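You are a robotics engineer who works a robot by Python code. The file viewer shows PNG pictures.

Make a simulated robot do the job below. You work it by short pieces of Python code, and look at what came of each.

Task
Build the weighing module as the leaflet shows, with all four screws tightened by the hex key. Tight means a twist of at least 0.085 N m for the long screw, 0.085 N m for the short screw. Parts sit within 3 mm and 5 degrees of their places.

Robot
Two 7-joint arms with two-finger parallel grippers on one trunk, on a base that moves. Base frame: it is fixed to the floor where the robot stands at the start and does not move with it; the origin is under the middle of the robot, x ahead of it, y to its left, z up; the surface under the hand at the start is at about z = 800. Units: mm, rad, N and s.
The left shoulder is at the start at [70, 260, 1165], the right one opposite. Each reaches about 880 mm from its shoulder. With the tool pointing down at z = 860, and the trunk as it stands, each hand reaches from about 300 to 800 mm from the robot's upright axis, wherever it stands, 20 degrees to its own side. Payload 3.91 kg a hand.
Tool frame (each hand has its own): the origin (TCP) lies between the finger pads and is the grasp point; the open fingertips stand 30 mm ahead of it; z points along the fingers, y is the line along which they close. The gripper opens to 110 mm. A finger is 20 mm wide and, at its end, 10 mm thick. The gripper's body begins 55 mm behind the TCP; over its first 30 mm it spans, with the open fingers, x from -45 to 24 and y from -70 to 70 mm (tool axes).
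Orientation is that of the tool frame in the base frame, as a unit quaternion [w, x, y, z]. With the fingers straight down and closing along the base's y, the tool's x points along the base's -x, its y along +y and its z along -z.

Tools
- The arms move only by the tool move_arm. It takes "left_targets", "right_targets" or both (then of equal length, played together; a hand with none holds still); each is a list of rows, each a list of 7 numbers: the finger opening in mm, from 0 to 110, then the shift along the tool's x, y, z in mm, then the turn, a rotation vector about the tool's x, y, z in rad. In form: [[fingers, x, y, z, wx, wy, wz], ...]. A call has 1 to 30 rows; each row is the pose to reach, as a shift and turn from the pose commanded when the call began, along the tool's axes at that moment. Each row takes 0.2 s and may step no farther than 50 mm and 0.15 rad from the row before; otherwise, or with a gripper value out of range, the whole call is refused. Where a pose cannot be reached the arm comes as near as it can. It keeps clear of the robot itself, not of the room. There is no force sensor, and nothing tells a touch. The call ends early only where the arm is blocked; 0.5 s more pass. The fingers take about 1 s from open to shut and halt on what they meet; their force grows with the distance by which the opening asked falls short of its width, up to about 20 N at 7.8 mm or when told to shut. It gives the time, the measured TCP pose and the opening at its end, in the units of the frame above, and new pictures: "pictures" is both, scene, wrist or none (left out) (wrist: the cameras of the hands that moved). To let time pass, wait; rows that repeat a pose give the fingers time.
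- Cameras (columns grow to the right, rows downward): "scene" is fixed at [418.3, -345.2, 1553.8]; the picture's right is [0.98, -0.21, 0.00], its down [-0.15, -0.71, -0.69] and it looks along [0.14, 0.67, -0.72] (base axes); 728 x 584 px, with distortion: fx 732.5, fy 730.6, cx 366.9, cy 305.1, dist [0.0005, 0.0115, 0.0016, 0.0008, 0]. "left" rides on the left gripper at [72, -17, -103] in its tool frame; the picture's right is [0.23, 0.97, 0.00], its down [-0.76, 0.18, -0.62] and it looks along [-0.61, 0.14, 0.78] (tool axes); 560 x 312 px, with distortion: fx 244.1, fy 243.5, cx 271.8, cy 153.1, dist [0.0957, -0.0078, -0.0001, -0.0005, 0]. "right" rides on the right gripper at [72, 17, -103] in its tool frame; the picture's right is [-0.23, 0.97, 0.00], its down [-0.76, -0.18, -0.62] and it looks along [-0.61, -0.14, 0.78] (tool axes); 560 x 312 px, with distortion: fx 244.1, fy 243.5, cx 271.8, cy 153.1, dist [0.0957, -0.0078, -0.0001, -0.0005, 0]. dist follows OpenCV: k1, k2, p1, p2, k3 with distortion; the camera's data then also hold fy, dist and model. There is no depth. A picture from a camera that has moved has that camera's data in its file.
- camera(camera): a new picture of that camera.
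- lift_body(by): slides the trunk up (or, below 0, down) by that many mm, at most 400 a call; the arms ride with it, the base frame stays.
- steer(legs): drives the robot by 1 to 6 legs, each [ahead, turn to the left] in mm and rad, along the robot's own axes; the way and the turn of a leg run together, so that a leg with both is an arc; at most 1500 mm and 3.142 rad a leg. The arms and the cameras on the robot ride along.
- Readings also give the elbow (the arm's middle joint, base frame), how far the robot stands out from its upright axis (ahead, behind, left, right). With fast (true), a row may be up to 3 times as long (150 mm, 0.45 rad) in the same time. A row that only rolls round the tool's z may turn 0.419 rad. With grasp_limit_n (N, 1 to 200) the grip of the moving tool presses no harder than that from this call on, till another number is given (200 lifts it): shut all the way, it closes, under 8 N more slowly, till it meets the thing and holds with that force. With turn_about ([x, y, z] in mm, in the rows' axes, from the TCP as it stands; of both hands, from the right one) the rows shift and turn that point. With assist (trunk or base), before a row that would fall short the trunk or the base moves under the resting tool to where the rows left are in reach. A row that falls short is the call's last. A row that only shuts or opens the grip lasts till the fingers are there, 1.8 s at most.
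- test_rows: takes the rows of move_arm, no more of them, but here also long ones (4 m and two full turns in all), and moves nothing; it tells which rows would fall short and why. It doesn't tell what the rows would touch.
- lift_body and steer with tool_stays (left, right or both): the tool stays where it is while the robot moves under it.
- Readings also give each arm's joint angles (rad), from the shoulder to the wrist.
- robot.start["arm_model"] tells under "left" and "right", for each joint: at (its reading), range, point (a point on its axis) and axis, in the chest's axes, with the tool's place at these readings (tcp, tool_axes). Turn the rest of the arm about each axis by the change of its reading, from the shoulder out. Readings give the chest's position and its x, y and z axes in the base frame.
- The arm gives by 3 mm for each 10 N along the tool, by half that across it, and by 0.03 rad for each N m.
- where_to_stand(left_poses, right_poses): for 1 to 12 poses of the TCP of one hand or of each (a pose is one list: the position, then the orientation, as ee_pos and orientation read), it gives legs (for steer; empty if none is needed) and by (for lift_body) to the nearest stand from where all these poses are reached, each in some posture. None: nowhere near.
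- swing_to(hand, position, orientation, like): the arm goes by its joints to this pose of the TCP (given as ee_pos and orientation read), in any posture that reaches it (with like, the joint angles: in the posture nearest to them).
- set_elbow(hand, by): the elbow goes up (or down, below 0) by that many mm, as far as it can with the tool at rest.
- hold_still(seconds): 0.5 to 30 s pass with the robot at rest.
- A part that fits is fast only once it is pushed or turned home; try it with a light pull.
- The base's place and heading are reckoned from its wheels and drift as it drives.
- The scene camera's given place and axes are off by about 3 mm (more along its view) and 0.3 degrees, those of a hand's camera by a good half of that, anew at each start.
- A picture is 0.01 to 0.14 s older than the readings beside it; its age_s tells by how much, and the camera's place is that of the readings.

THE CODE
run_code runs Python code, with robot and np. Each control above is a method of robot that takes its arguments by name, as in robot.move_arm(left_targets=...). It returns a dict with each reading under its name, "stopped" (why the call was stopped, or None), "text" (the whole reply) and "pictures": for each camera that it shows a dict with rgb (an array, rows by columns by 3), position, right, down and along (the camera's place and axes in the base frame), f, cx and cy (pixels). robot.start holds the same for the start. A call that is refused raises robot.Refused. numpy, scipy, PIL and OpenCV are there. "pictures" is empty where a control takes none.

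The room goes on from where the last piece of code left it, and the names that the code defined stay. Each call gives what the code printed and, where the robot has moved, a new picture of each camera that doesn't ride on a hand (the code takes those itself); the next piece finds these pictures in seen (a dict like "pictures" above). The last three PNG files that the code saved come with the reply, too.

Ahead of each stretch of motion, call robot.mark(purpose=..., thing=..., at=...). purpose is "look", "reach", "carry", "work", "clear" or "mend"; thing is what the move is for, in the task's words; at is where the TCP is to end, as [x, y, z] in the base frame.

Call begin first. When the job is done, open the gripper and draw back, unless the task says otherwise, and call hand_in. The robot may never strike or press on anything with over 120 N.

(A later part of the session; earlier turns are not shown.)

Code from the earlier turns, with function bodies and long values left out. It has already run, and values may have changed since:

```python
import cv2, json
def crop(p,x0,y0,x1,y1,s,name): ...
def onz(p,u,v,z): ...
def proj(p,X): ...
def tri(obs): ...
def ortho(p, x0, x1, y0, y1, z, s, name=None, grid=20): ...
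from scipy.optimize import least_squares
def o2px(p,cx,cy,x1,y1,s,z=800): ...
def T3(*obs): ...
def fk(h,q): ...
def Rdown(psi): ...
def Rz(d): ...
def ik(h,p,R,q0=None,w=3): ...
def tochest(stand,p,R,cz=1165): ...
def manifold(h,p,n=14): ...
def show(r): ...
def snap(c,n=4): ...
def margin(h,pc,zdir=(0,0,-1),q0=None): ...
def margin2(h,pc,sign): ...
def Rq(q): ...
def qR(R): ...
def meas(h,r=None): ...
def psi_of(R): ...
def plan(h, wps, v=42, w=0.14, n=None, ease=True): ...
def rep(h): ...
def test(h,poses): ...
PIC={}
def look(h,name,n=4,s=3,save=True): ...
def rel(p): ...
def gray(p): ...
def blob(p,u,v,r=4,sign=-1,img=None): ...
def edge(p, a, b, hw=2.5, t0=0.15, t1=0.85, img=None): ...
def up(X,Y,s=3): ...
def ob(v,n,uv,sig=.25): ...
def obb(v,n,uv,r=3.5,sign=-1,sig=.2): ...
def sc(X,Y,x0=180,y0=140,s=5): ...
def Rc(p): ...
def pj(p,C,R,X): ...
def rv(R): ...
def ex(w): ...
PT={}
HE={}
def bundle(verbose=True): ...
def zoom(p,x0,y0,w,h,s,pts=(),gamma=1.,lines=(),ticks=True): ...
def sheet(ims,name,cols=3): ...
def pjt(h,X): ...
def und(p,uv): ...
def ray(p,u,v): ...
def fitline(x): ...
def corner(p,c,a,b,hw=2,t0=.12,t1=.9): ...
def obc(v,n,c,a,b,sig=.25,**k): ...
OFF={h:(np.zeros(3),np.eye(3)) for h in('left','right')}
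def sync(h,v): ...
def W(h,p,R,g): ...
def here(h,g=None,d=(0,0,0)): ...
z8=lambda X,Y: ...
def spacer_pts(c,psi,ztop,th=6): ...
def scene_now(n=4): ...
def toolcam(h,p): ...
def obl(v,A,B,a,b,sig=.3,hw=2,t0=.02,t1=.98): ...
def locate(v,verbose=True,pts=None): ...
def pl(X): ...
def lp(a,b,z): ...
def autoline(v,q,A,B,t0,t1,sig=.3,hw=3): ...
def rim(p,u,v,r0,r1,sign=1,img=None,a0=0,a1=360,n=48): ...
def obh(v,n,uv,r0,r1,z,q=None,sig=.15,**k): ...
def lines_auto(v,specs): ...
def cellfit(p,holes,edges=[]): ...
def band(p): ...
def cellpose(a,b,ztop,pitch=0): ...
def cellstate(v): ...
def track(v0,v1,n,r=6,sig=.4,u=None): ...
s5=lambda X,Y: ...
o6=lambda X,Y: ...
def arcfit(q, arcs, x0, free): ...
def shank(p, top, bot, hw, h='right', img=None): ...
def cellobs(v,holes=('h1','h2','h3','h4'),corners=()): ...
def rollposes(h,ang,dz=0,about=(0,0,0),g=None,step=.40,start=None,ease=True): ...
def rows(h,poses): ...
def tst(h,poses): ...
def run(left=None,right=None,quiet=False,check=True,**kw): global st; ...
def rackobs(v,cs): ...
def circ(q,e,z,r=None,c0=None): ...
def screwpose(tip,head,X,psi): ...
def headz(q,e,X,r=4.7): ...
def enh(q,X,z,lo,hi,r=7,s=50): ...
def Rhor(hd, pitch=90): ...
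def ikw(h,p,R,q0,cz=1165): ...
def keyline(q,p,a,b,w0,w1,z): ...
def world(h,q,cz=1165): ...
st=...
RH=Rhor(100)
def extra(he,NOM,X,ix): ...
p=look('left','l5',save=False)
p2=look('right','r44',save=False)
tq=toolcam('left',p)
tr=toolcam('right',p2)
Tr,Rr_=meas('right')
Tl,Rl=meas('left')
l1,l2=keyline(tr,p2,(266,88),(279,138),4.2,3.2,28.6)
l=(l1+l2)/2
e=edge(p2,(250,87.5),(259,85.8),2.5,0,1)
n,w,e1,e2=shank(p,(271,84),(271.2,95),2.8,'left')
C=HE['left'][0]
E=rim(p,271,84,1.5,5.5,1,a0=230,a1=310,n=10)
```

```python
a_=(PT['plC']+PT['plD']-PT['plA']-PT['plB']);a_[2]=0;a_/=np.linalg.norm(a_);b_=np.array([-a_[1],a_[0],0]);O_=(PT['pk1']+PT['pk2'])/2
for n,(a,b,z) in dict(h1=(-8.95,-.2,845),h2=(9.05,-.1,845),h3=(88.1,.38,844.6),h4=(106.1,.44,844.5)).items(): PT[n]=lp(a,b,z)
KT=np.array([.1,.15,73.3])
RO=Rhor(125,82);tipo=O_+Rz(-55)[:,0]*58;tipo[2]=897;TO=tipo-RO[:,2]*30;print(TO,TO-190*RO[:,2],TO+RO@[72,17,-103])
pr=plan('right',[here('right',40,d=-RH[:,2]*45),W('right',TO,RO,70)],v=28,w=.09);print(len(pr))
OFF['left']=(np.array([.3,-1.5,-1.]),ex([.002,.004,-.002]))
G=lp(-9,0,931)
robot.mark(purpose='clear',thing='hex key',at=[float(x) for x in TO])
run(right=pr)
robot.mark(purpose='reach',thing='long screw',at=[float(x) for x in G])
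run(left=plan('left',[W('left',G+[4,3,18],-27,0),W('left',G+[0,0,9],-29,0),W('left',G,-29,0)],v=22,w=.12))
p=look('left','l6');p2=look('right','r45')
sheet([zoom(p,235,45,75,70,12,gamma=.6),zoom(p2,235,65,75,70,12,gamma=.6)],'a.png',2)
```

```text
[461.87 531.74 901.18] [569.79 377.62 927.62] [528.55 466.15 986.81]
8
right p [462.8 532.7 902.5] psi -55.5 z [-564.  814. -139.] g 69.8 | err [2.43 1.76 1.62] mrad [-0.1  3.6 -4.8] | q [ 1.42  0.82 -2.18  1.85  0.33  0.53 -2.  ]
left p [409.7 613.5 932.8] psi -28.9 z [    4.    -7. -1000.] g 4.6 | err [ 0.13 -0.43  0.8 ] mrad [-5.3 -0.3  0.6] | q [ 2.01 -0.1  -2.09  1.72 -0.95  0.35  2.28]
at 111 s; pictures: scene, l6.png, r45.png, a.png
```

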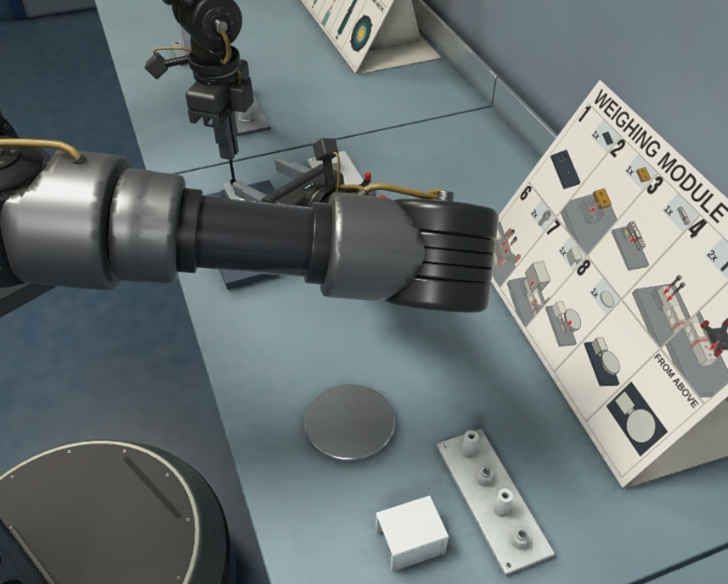

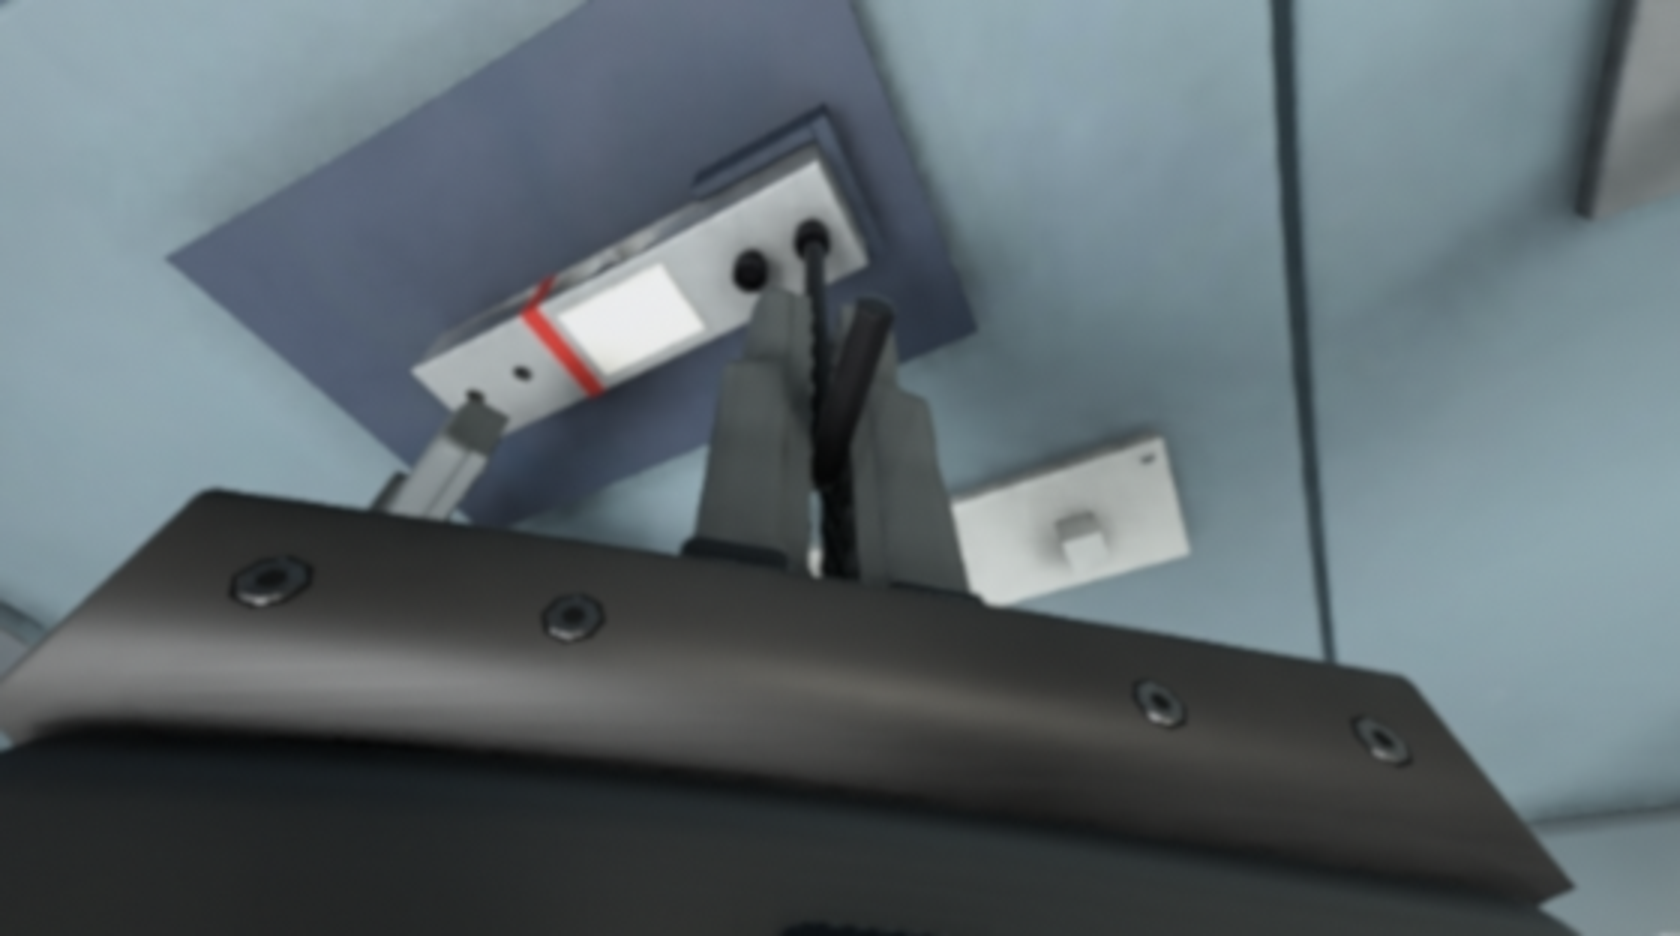

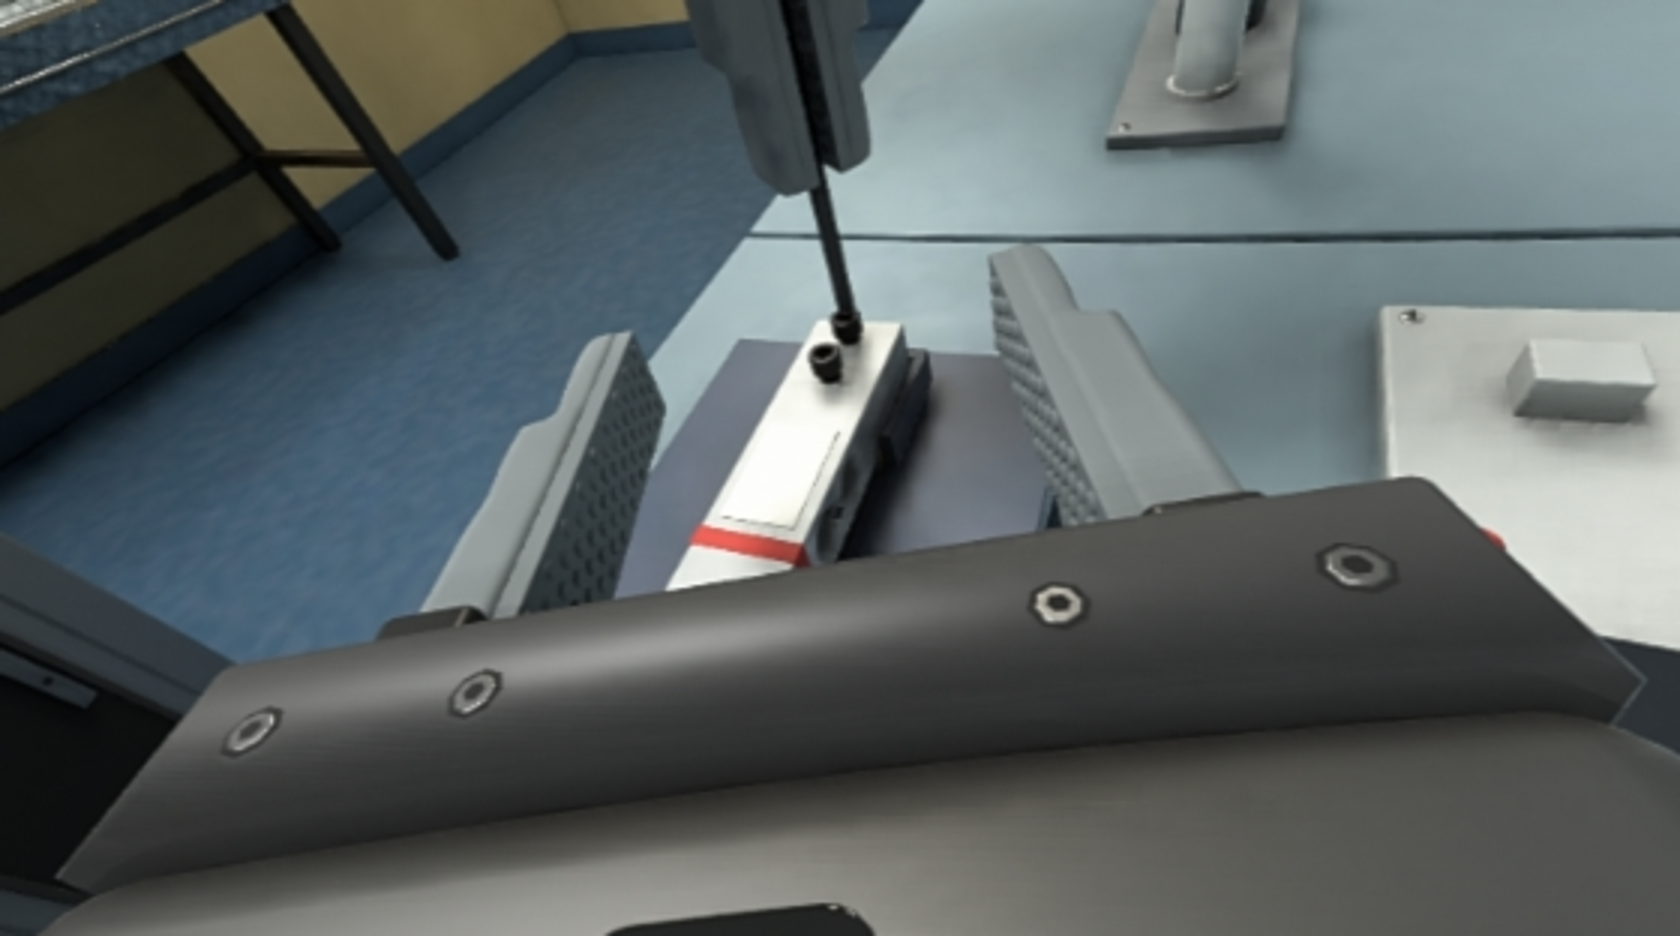

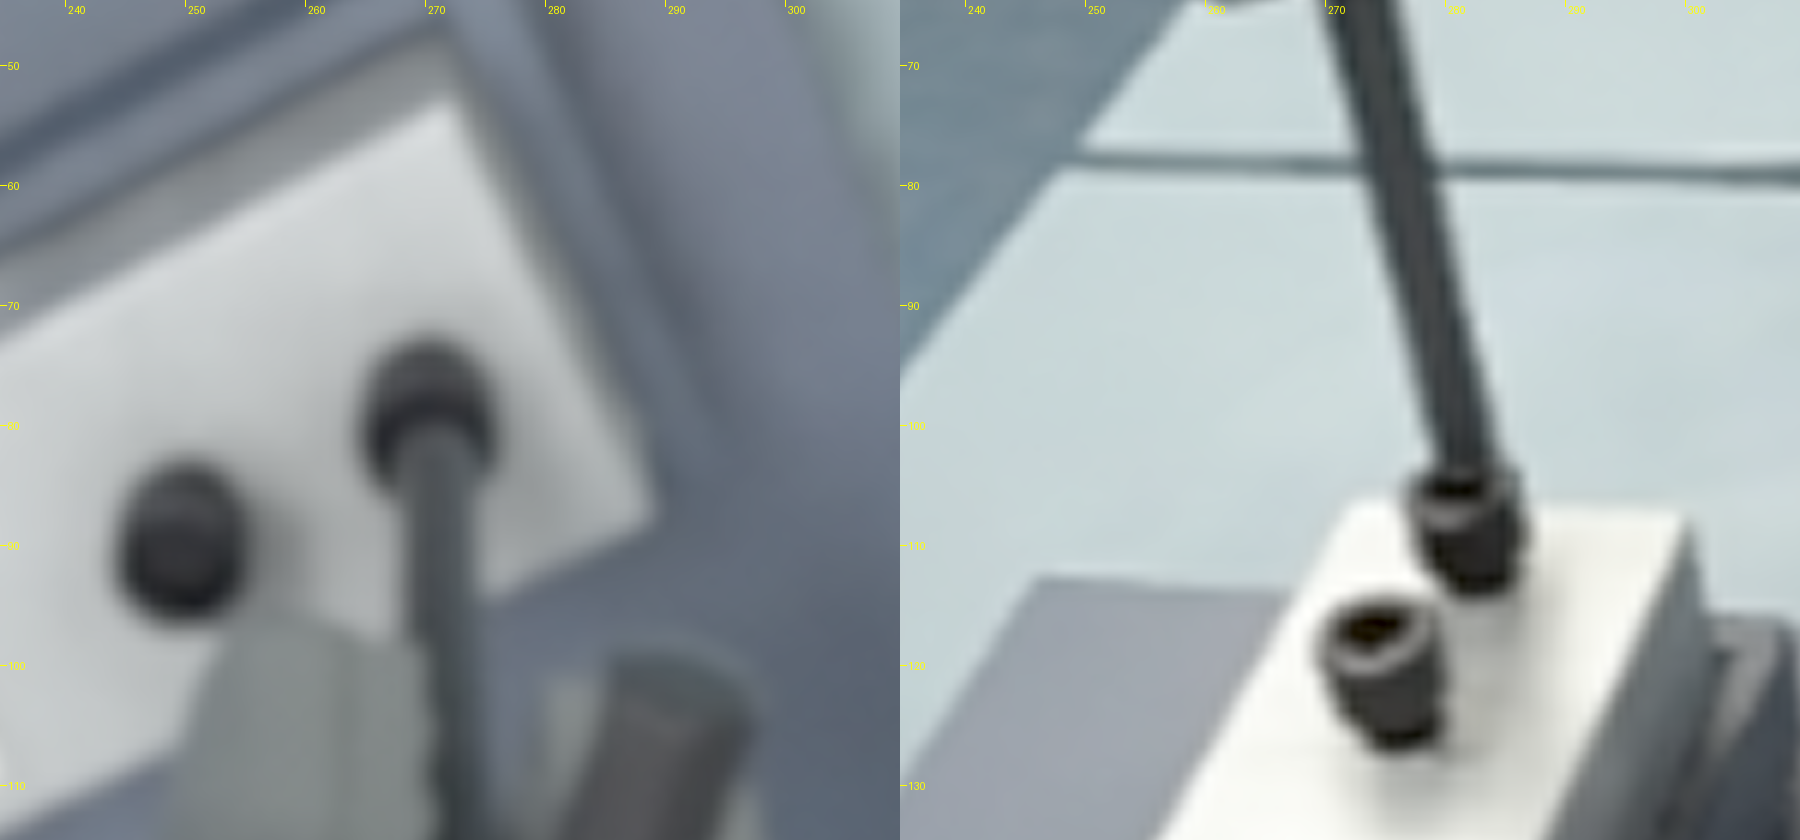

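```python
obc('l6','trB',up(1192,552),up(1165,440),up(1010,603),sig=.4)
ql=cellobs('l6',('h3',),[('plB',30,25),('plD',60,60)]);T,R=ql['tcp'];print('tip',pl(T+R@KT))
obc('r45','plA',up(738,338),up(800,341),up(670,440),sig=.3);obc('r45','trA',up(1381,305),up(1600,309),up(1388,460),sig=.4)
qr=locate('r45')
def cylpts(X,z0,z1,r=4.75): 
    t=np.linspace(0,2*np.pi,40);return [np.c_[X[0]+r*np.cos(t),X[1]+r*np.sin(t),np.full(40,z)] for z in(z0,z1)]
def overlay(q,x0,y0,w,h,s,heads,key=None,gamma=.6):
    ls=[proj(q,c) for X,z in heads for c in cylpts(X,z-6,z)]
    if key is not None: ls+=[proj(q,cylpts(key,key[2],0,2.6)[0]),proj(q,[key,key+[0,0,25]])]
    return zoom(q,x0,y0,w,h,s,lines=ls,gamma=gamma)
hs=[(lp(-9,0,0),853.5),(lp(9,0,0),854.4)]
sheet([overlay(ql,238,62,45,45,20,hs,T+R@KT),overlay(qr,255,88,45,45,20,hs,T+R@KT)],'a.png',2)
```

```text
l6 trB [-0.71  0.67]
l6 h3 [173.73 124.05] dia 4.65 fit 0.05
l6 plB [-0.59 -0.83]
l6 plD [-1.24  0.47]
l6 TCP [409.87 613.5  932.15] psi -28.99 zax [   4.23   -6.49 -999.97] vs reading [ 0.17 -0.   -0.65] res {'trB': (-0.34, -0.1), 'h3': (0.07, -0.08), 'plB': (-0.03, 0.82), 'plD': (0.03, -0.16)}
tip [ -9.7    0.43 858.85]
r45 plA [ 0.39 -0.06]
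r45 trA [0.03 0.52]
r45 TCP [463.47 531.43 902.77] psi -55.60 zax [-561.7   815.38 -140.19] vs reading [ 0.67 -1.07  0.07] res {'plA': (0.22, 0.4), 'trA': (-0.08, 0.42)}
at 111 s; pictures: a.png
```

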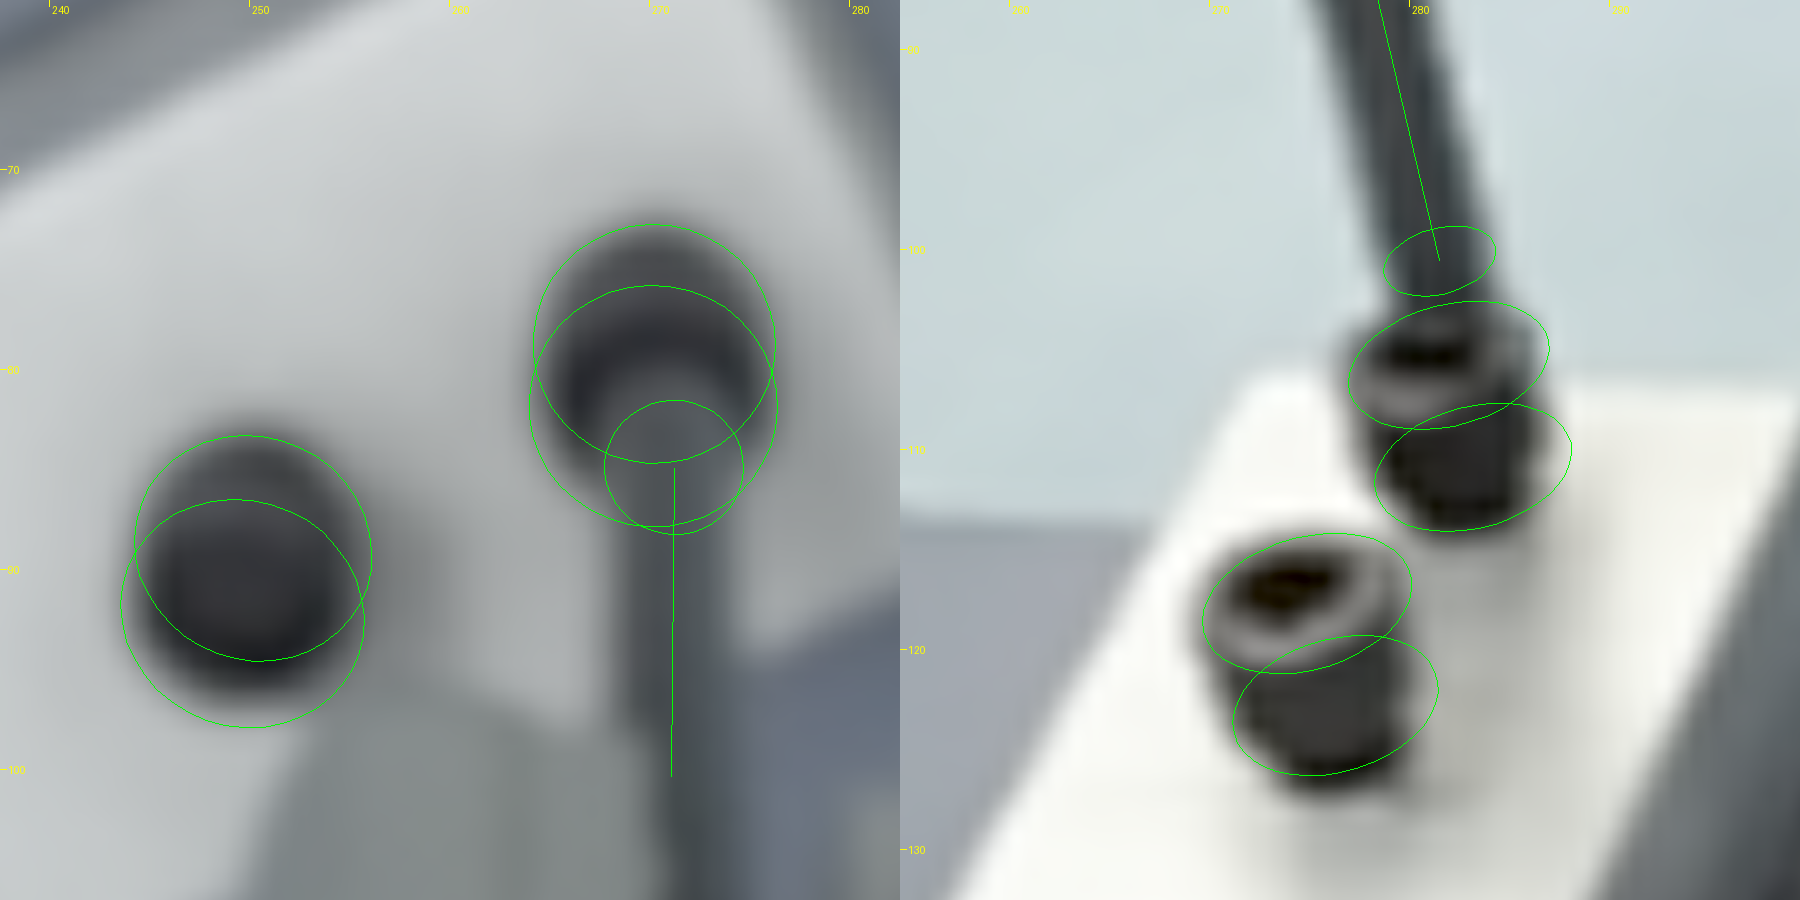

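```python
d=a_*.4-b_*.8
run(left=[here('left',d=d+[0,0,z]) for z in(-2,-4,-5.5,-6.6,-7.6)])
p=look('left','l7',save=False);p2=look('right','r46',save=False)
obc('l7','trB',up(1192,552)+[2,3],up(1165,440)+[2,3],up(1010,603)+[2,3],sig=.4,hw=3)
ql=cellobs('l7',('h3',),[('plB',30,25),('plD',60,60)]);T,R=ql['tcp'];print('tip',pl(T+R@KT))
def still(p,q):
    r=dict(q);r.update(rgb=p['rgb'],f32=p['f32']);return r
QR=qr
sheet([overlay(ql,238,62,45,45,20,hs,T+R@KT),zoom(still(p2,QR),255,88,45,45,20,gamma=.6)],'a.png',2)
```

```text
left p [408.8 612.3 925.6] psi -28.9 z [    5.    -3. -1000.] g 4.6 | err [-0.06 -1.08  1.2 ] mrad [-1.4 -1.3  0.6] | q [ 2.   -0.1  -2.09  1.72 -0.95  0.34  2.29]
l7 trB [-0.98  1.5 ]
l7 h3 [172.19 128.83] dia 4.67 fit 0.05
l7 plB [-0.54 -1.  ]
l7 plD [-0.66 -0.17]
l7 TCP [408.96 612.61 925.63] psi -28.95 zax [   5.14   -1.78 -999.99] vs reading [0.16 0.31 0.03] res {'trB': (-0.1, -0.19), 'h3': (0.09, -0.04), 'plB': (0.08, 0.71), 'plD': (-0.21, -0.04)}
tip [ -9.33  -0.5  852.33]
at 112 s; pictures: scene, a.png
```

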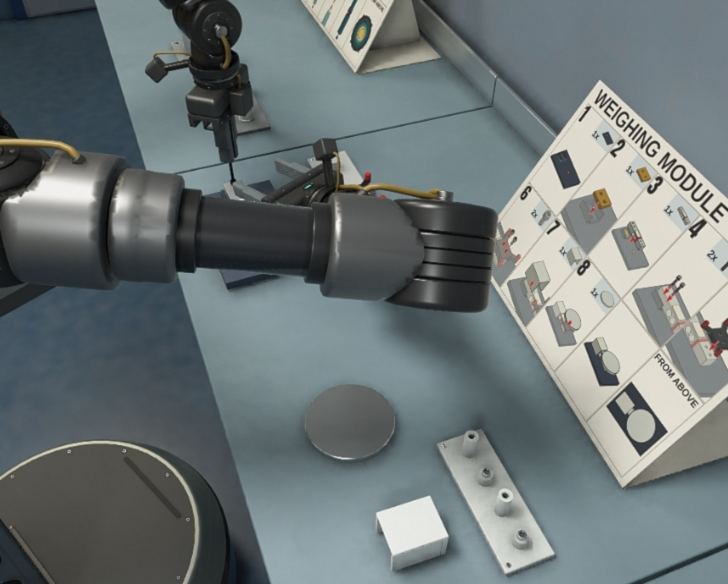

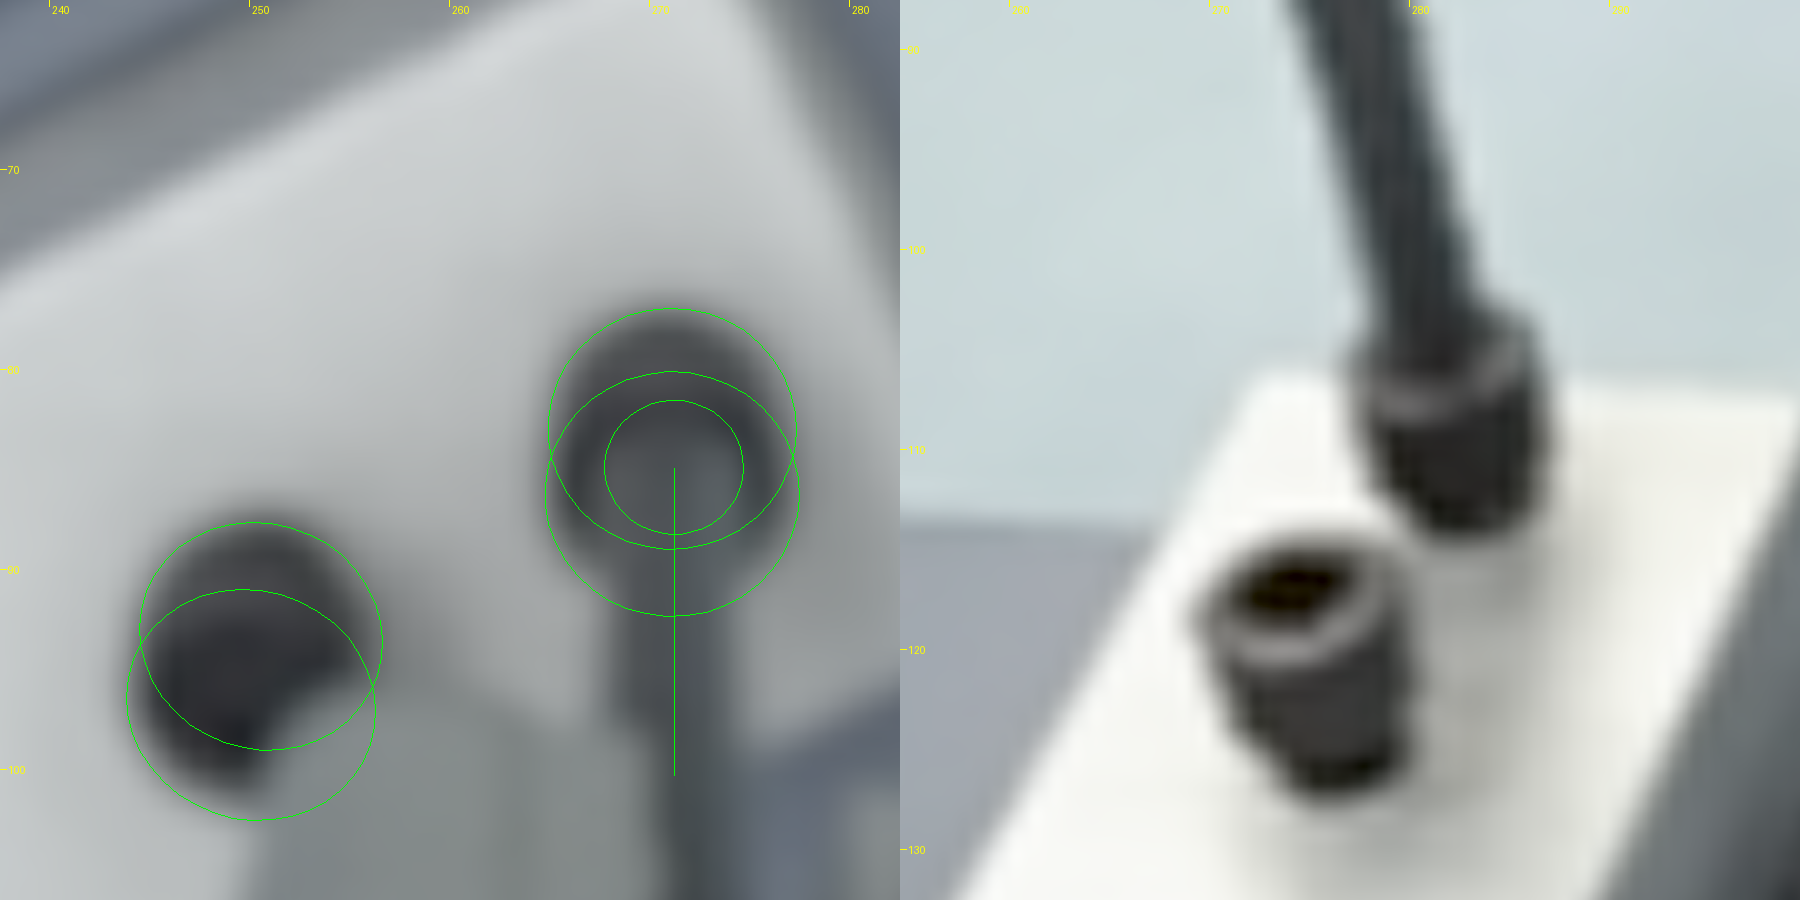

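```python
def shift(p0,p1,box,init=(0,0),mask=None):
    x0,y0,x1,y1=box;g0=cv2.GaussianBlur(gray(p0),(0,0),.7);g1=cv2.GaussianBlur(gray(p1),(0,0),.7)
    xx,yy=np.meshgrid(np.arange(x0,x1+1.),np.arange(y0,y1+1.))
    if mask is not None: m=mask(xx,yy);xx=xx[m];yy=yy[m]
    from scipy.ndimage import map_coordinates as mc
    a=mc(g0,[yy.ravel(),xx.ravel()],order=3)
    def f(d):
        b=mc(g1,[yy.ravel()+d[1],xx.ravel()+d[0]],order=3);A=np.c_[b,np.ones_like(b)];k=np.linalg.lstsq(A,a,rcond=None)[0];return A@k-a
    o=least_squares(f,np.array(init,float)+1e-3,diff_step=None,loss='soft_l1',f_scale=4,x_scale=1,jac='3-point');return o.x
def dzpx(q,X): return proj(q,X-[0,0,1.])[0]-proj(q,X)[0]
k=dzpx(QR,lp(-9,0,902));print(k)
FB=(252,52,268,70)
print('ref',shift(PIC['r45'],PIC['r46'],(240,108,262,125)),'finger',shift(PIC['r45'],PIC['r46'],FB,k*7)@k/(k@k))
run(left=[here('left',d=[0,0,z]) for z in(-.7,-1.4,-2)])
p=look('left','l8',save=False);p2=look('right','r47',save=False)
print('ref',shift(PIC['r45'],PIC['r47'],(240,108,262,125)),'finger',shift(PIC['r45'],PIC['r47'],FB,k*9)@k/(k@k))
sheet([zoom(p,238,62,45,45,20,gamma=.6),zoom(p2,255,88,45,45,20,gamma=.6)],'a.png',2)
```

```text
[0.29 1.24]
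ref [0.18 0.07] finger 3.6196525052067385
left p [408.6 612.1 925.5] psi -29.0 z [    8.    -0. -1000.] g 4.6 | err [-0.26 -1.28  3.1 ] mrad [ 1.9 -4.2 -1.3] | q [ 2.   -0.1  -2.09  1.72 -0.95  0.34  2.29]
ref [0.55 0.09] finger 3.7433921902276466
at 113 s; pictures: scene, a.png
```

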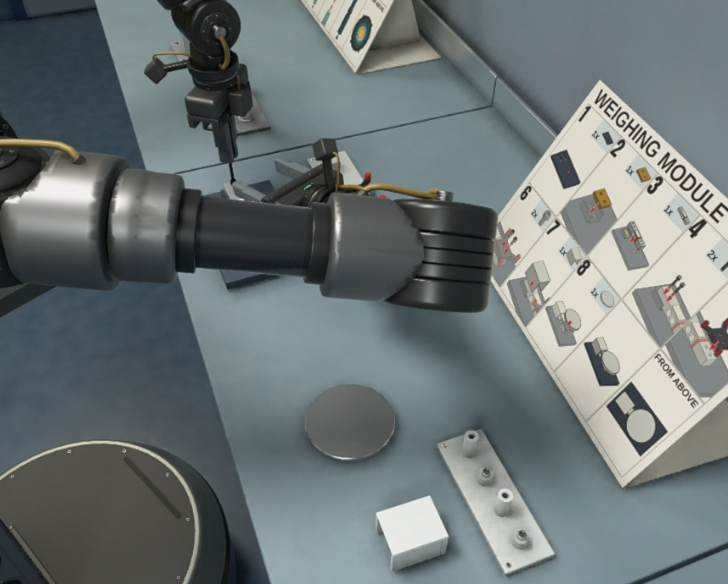

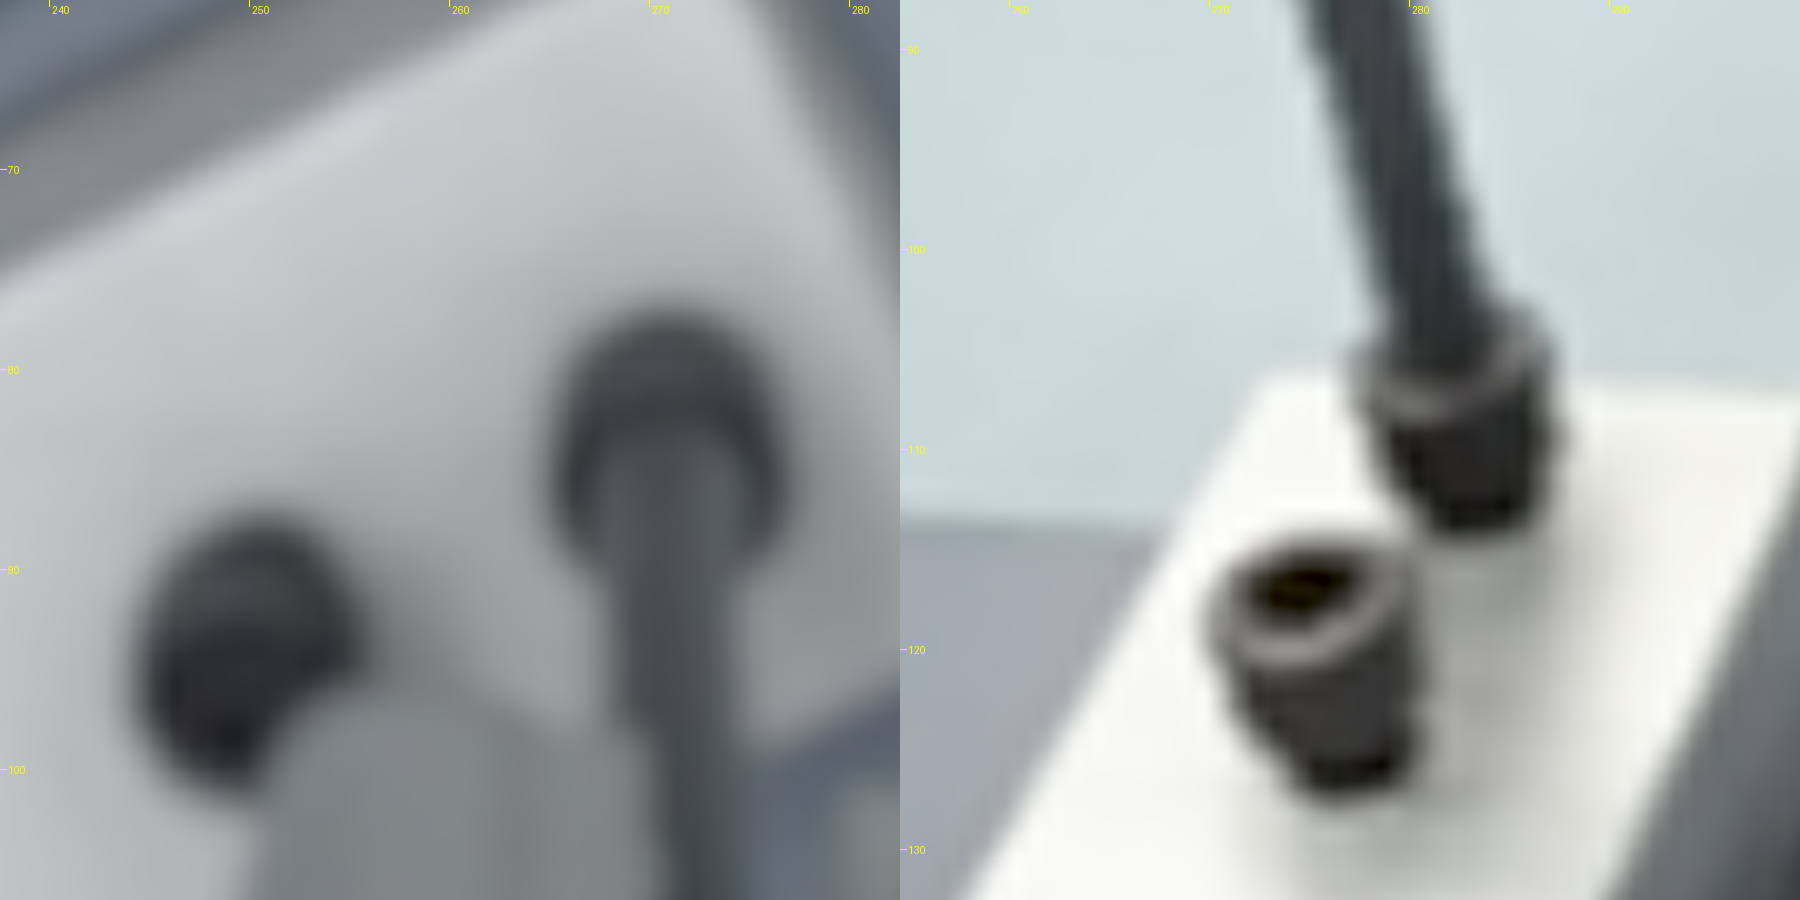

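```python
robot.mark(purpose='work',thing='long screw',at=[409,612,923])
run(left=rollposes('left',np.radians(40),step=.16))
p=look('left','l9');p2=look('right','r48',save=False)
ql=cellobs('l9',(),[('plB',30,25),('plA',40,40)]);T,R=ql['tcp'];print('tip',pl(T+R@KT))
sheet([zoom(p,238,62,45,45,20,gamma=.6),zoom(p2,255,88,45,45,20,gamma=.6)],'a.png',2)
```

```text
left p [408.7 612.5 925.4] psi -69.1 z [    8.    -6. -1000.] g 4.6 | err [-0.16 -0.88  3.  ] mrad [-3.7 -4.2 -3.1] | q [ 2.05 -0.13 -2.17  1.73 -0.84  0.37  1.62]
l9 plB [ 0.29 -2.99]
l9 plA [-2.16 -1.17]
l9 TCP [409.34 612.39 925.39] psi -69.13 zax [   7.83   -6.25 -999.95] vs reading [ 0.64 -0.11 -0.01] res {'plB': (-0.63, 1.77), 'plA': (0.95, -0.42)}
tip [ -8.63   0.08 852.09]
at 114 s; pictures: scene, l9.png, a.png
```

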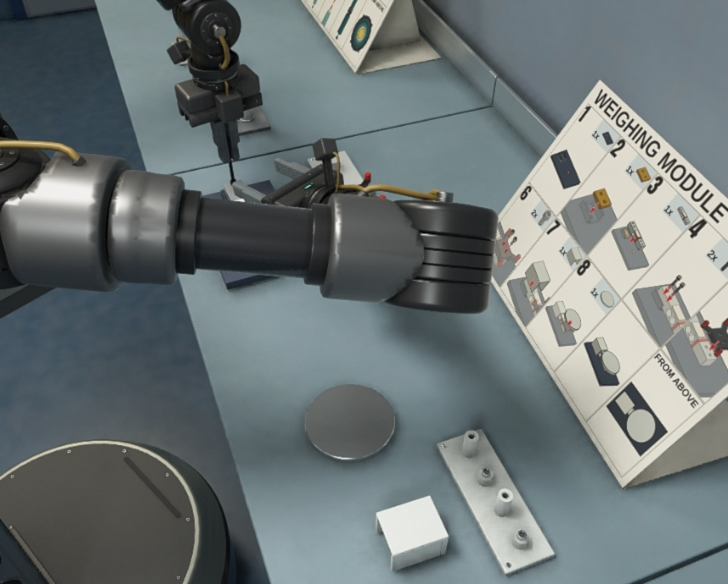

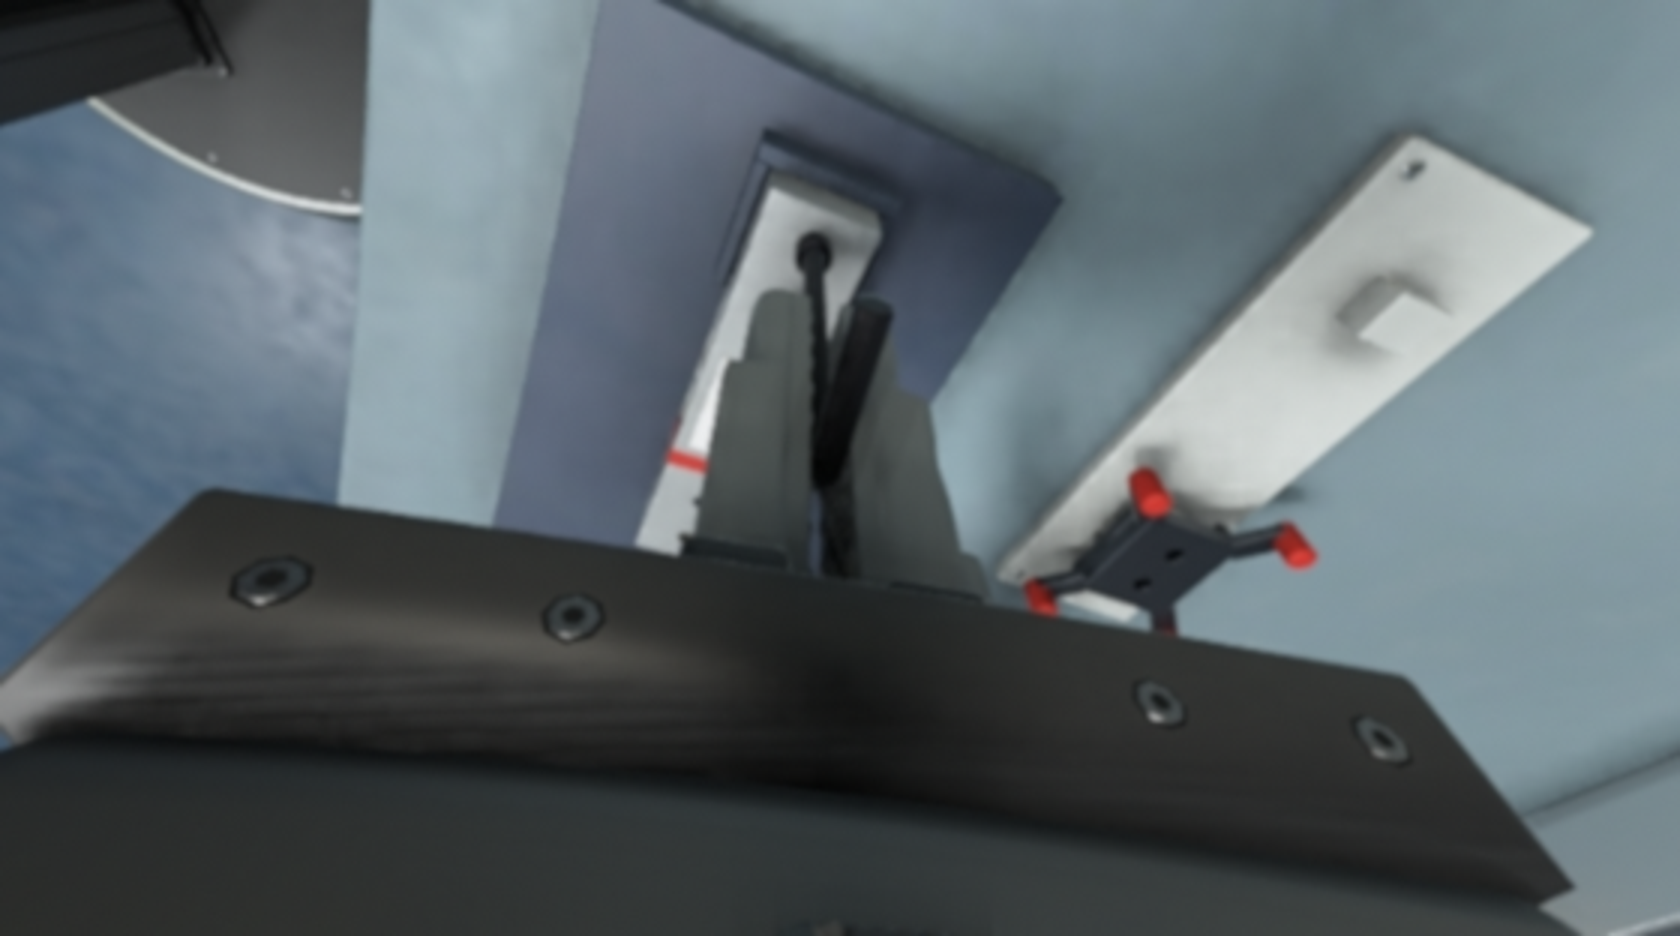

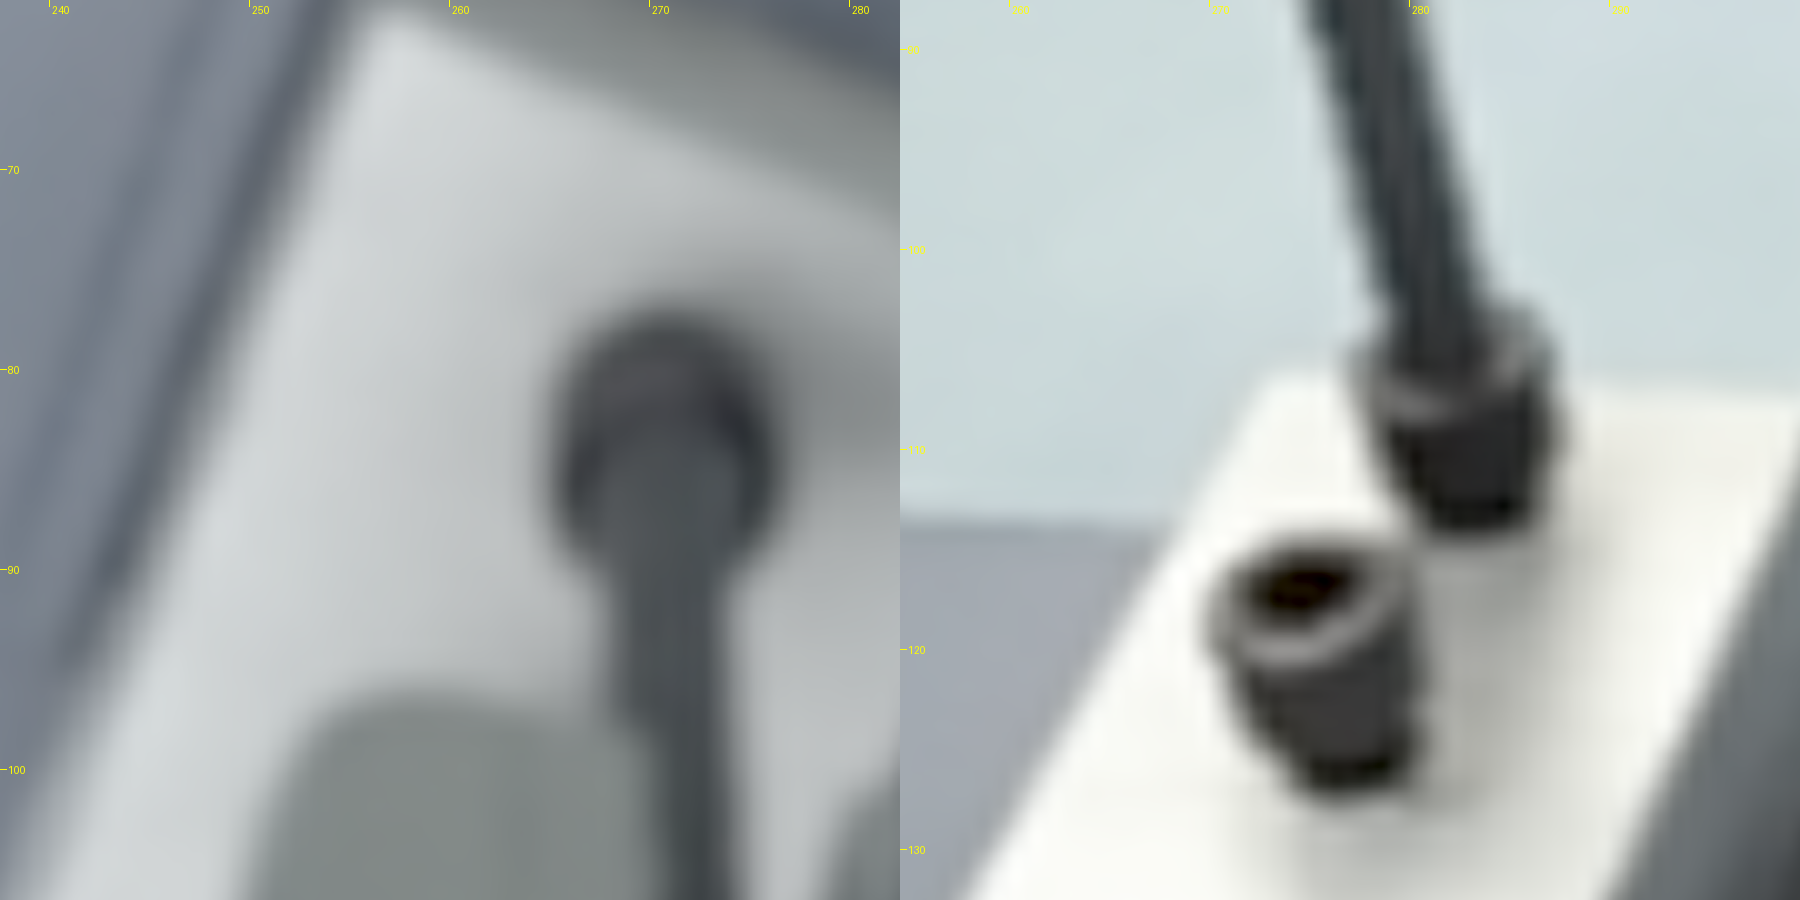

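```python
run(left=rollposes('left',np.radians(251),step=.33))
p=look('left','l10',save=False);p2=look('right','r49',save=False)
kh=dzpx(QR,lp(-9,0,851));print(kh)
def headmove(v0,v1,n):
    boxes={'h1':(275,104,290,116),'h2':(267,113,282,129)}
    a=shift(PIC[v0],PIC[v1],boxes[n]);b=shift(PIC[v0],PIC[v1],(288,102,304,125));c=shift(PIC[v0],PIC[v1],(240,108,266,126))
    return (a-(b+c)/2)@kh/(kh@kh),a-(b+c)/2,b,c
for v in('r47','r48','r49'): print(v,headmove('r46',v,'h1'),headmove('r46',v,'h2')[0])
sheet([zoom(p,238,62,45,45,20,gamma=.6),zoom(p2,255,88,45,45,20,gamma=.6)],'a.png',2)
```

```text
left p [408.7 613.1 925.3] psi 40.0 z [    3.    -8. -1000.] g 4.6 | err [-0.16 -0.28  2.9 ] mrad [-5.5  1.3 -2.3] | q [ 2.09 -0.16 -2.24  1.74 -0.74  0.39 -2.72]
[0.2  0.85]
r47 (0.027778265934837825, array([-0.  ,  0.03]), array([ 0.43, -0.  ]), array([0.41, 0.04])) 0.029961773966001422
r48 (0.10645306818126514, array([-0.03,  0.1 ]), array([ 0.48, -0.13]), array([ 0.44, -0.  ])) 0.04207210356688658
r49 (0.21447443523857512, array([0.05, 0.18]), array([0.43, 0.  ]), array([0.45, 0.05])) 0.06395761129356674
at 118 s; pictures: scene, a.png
```

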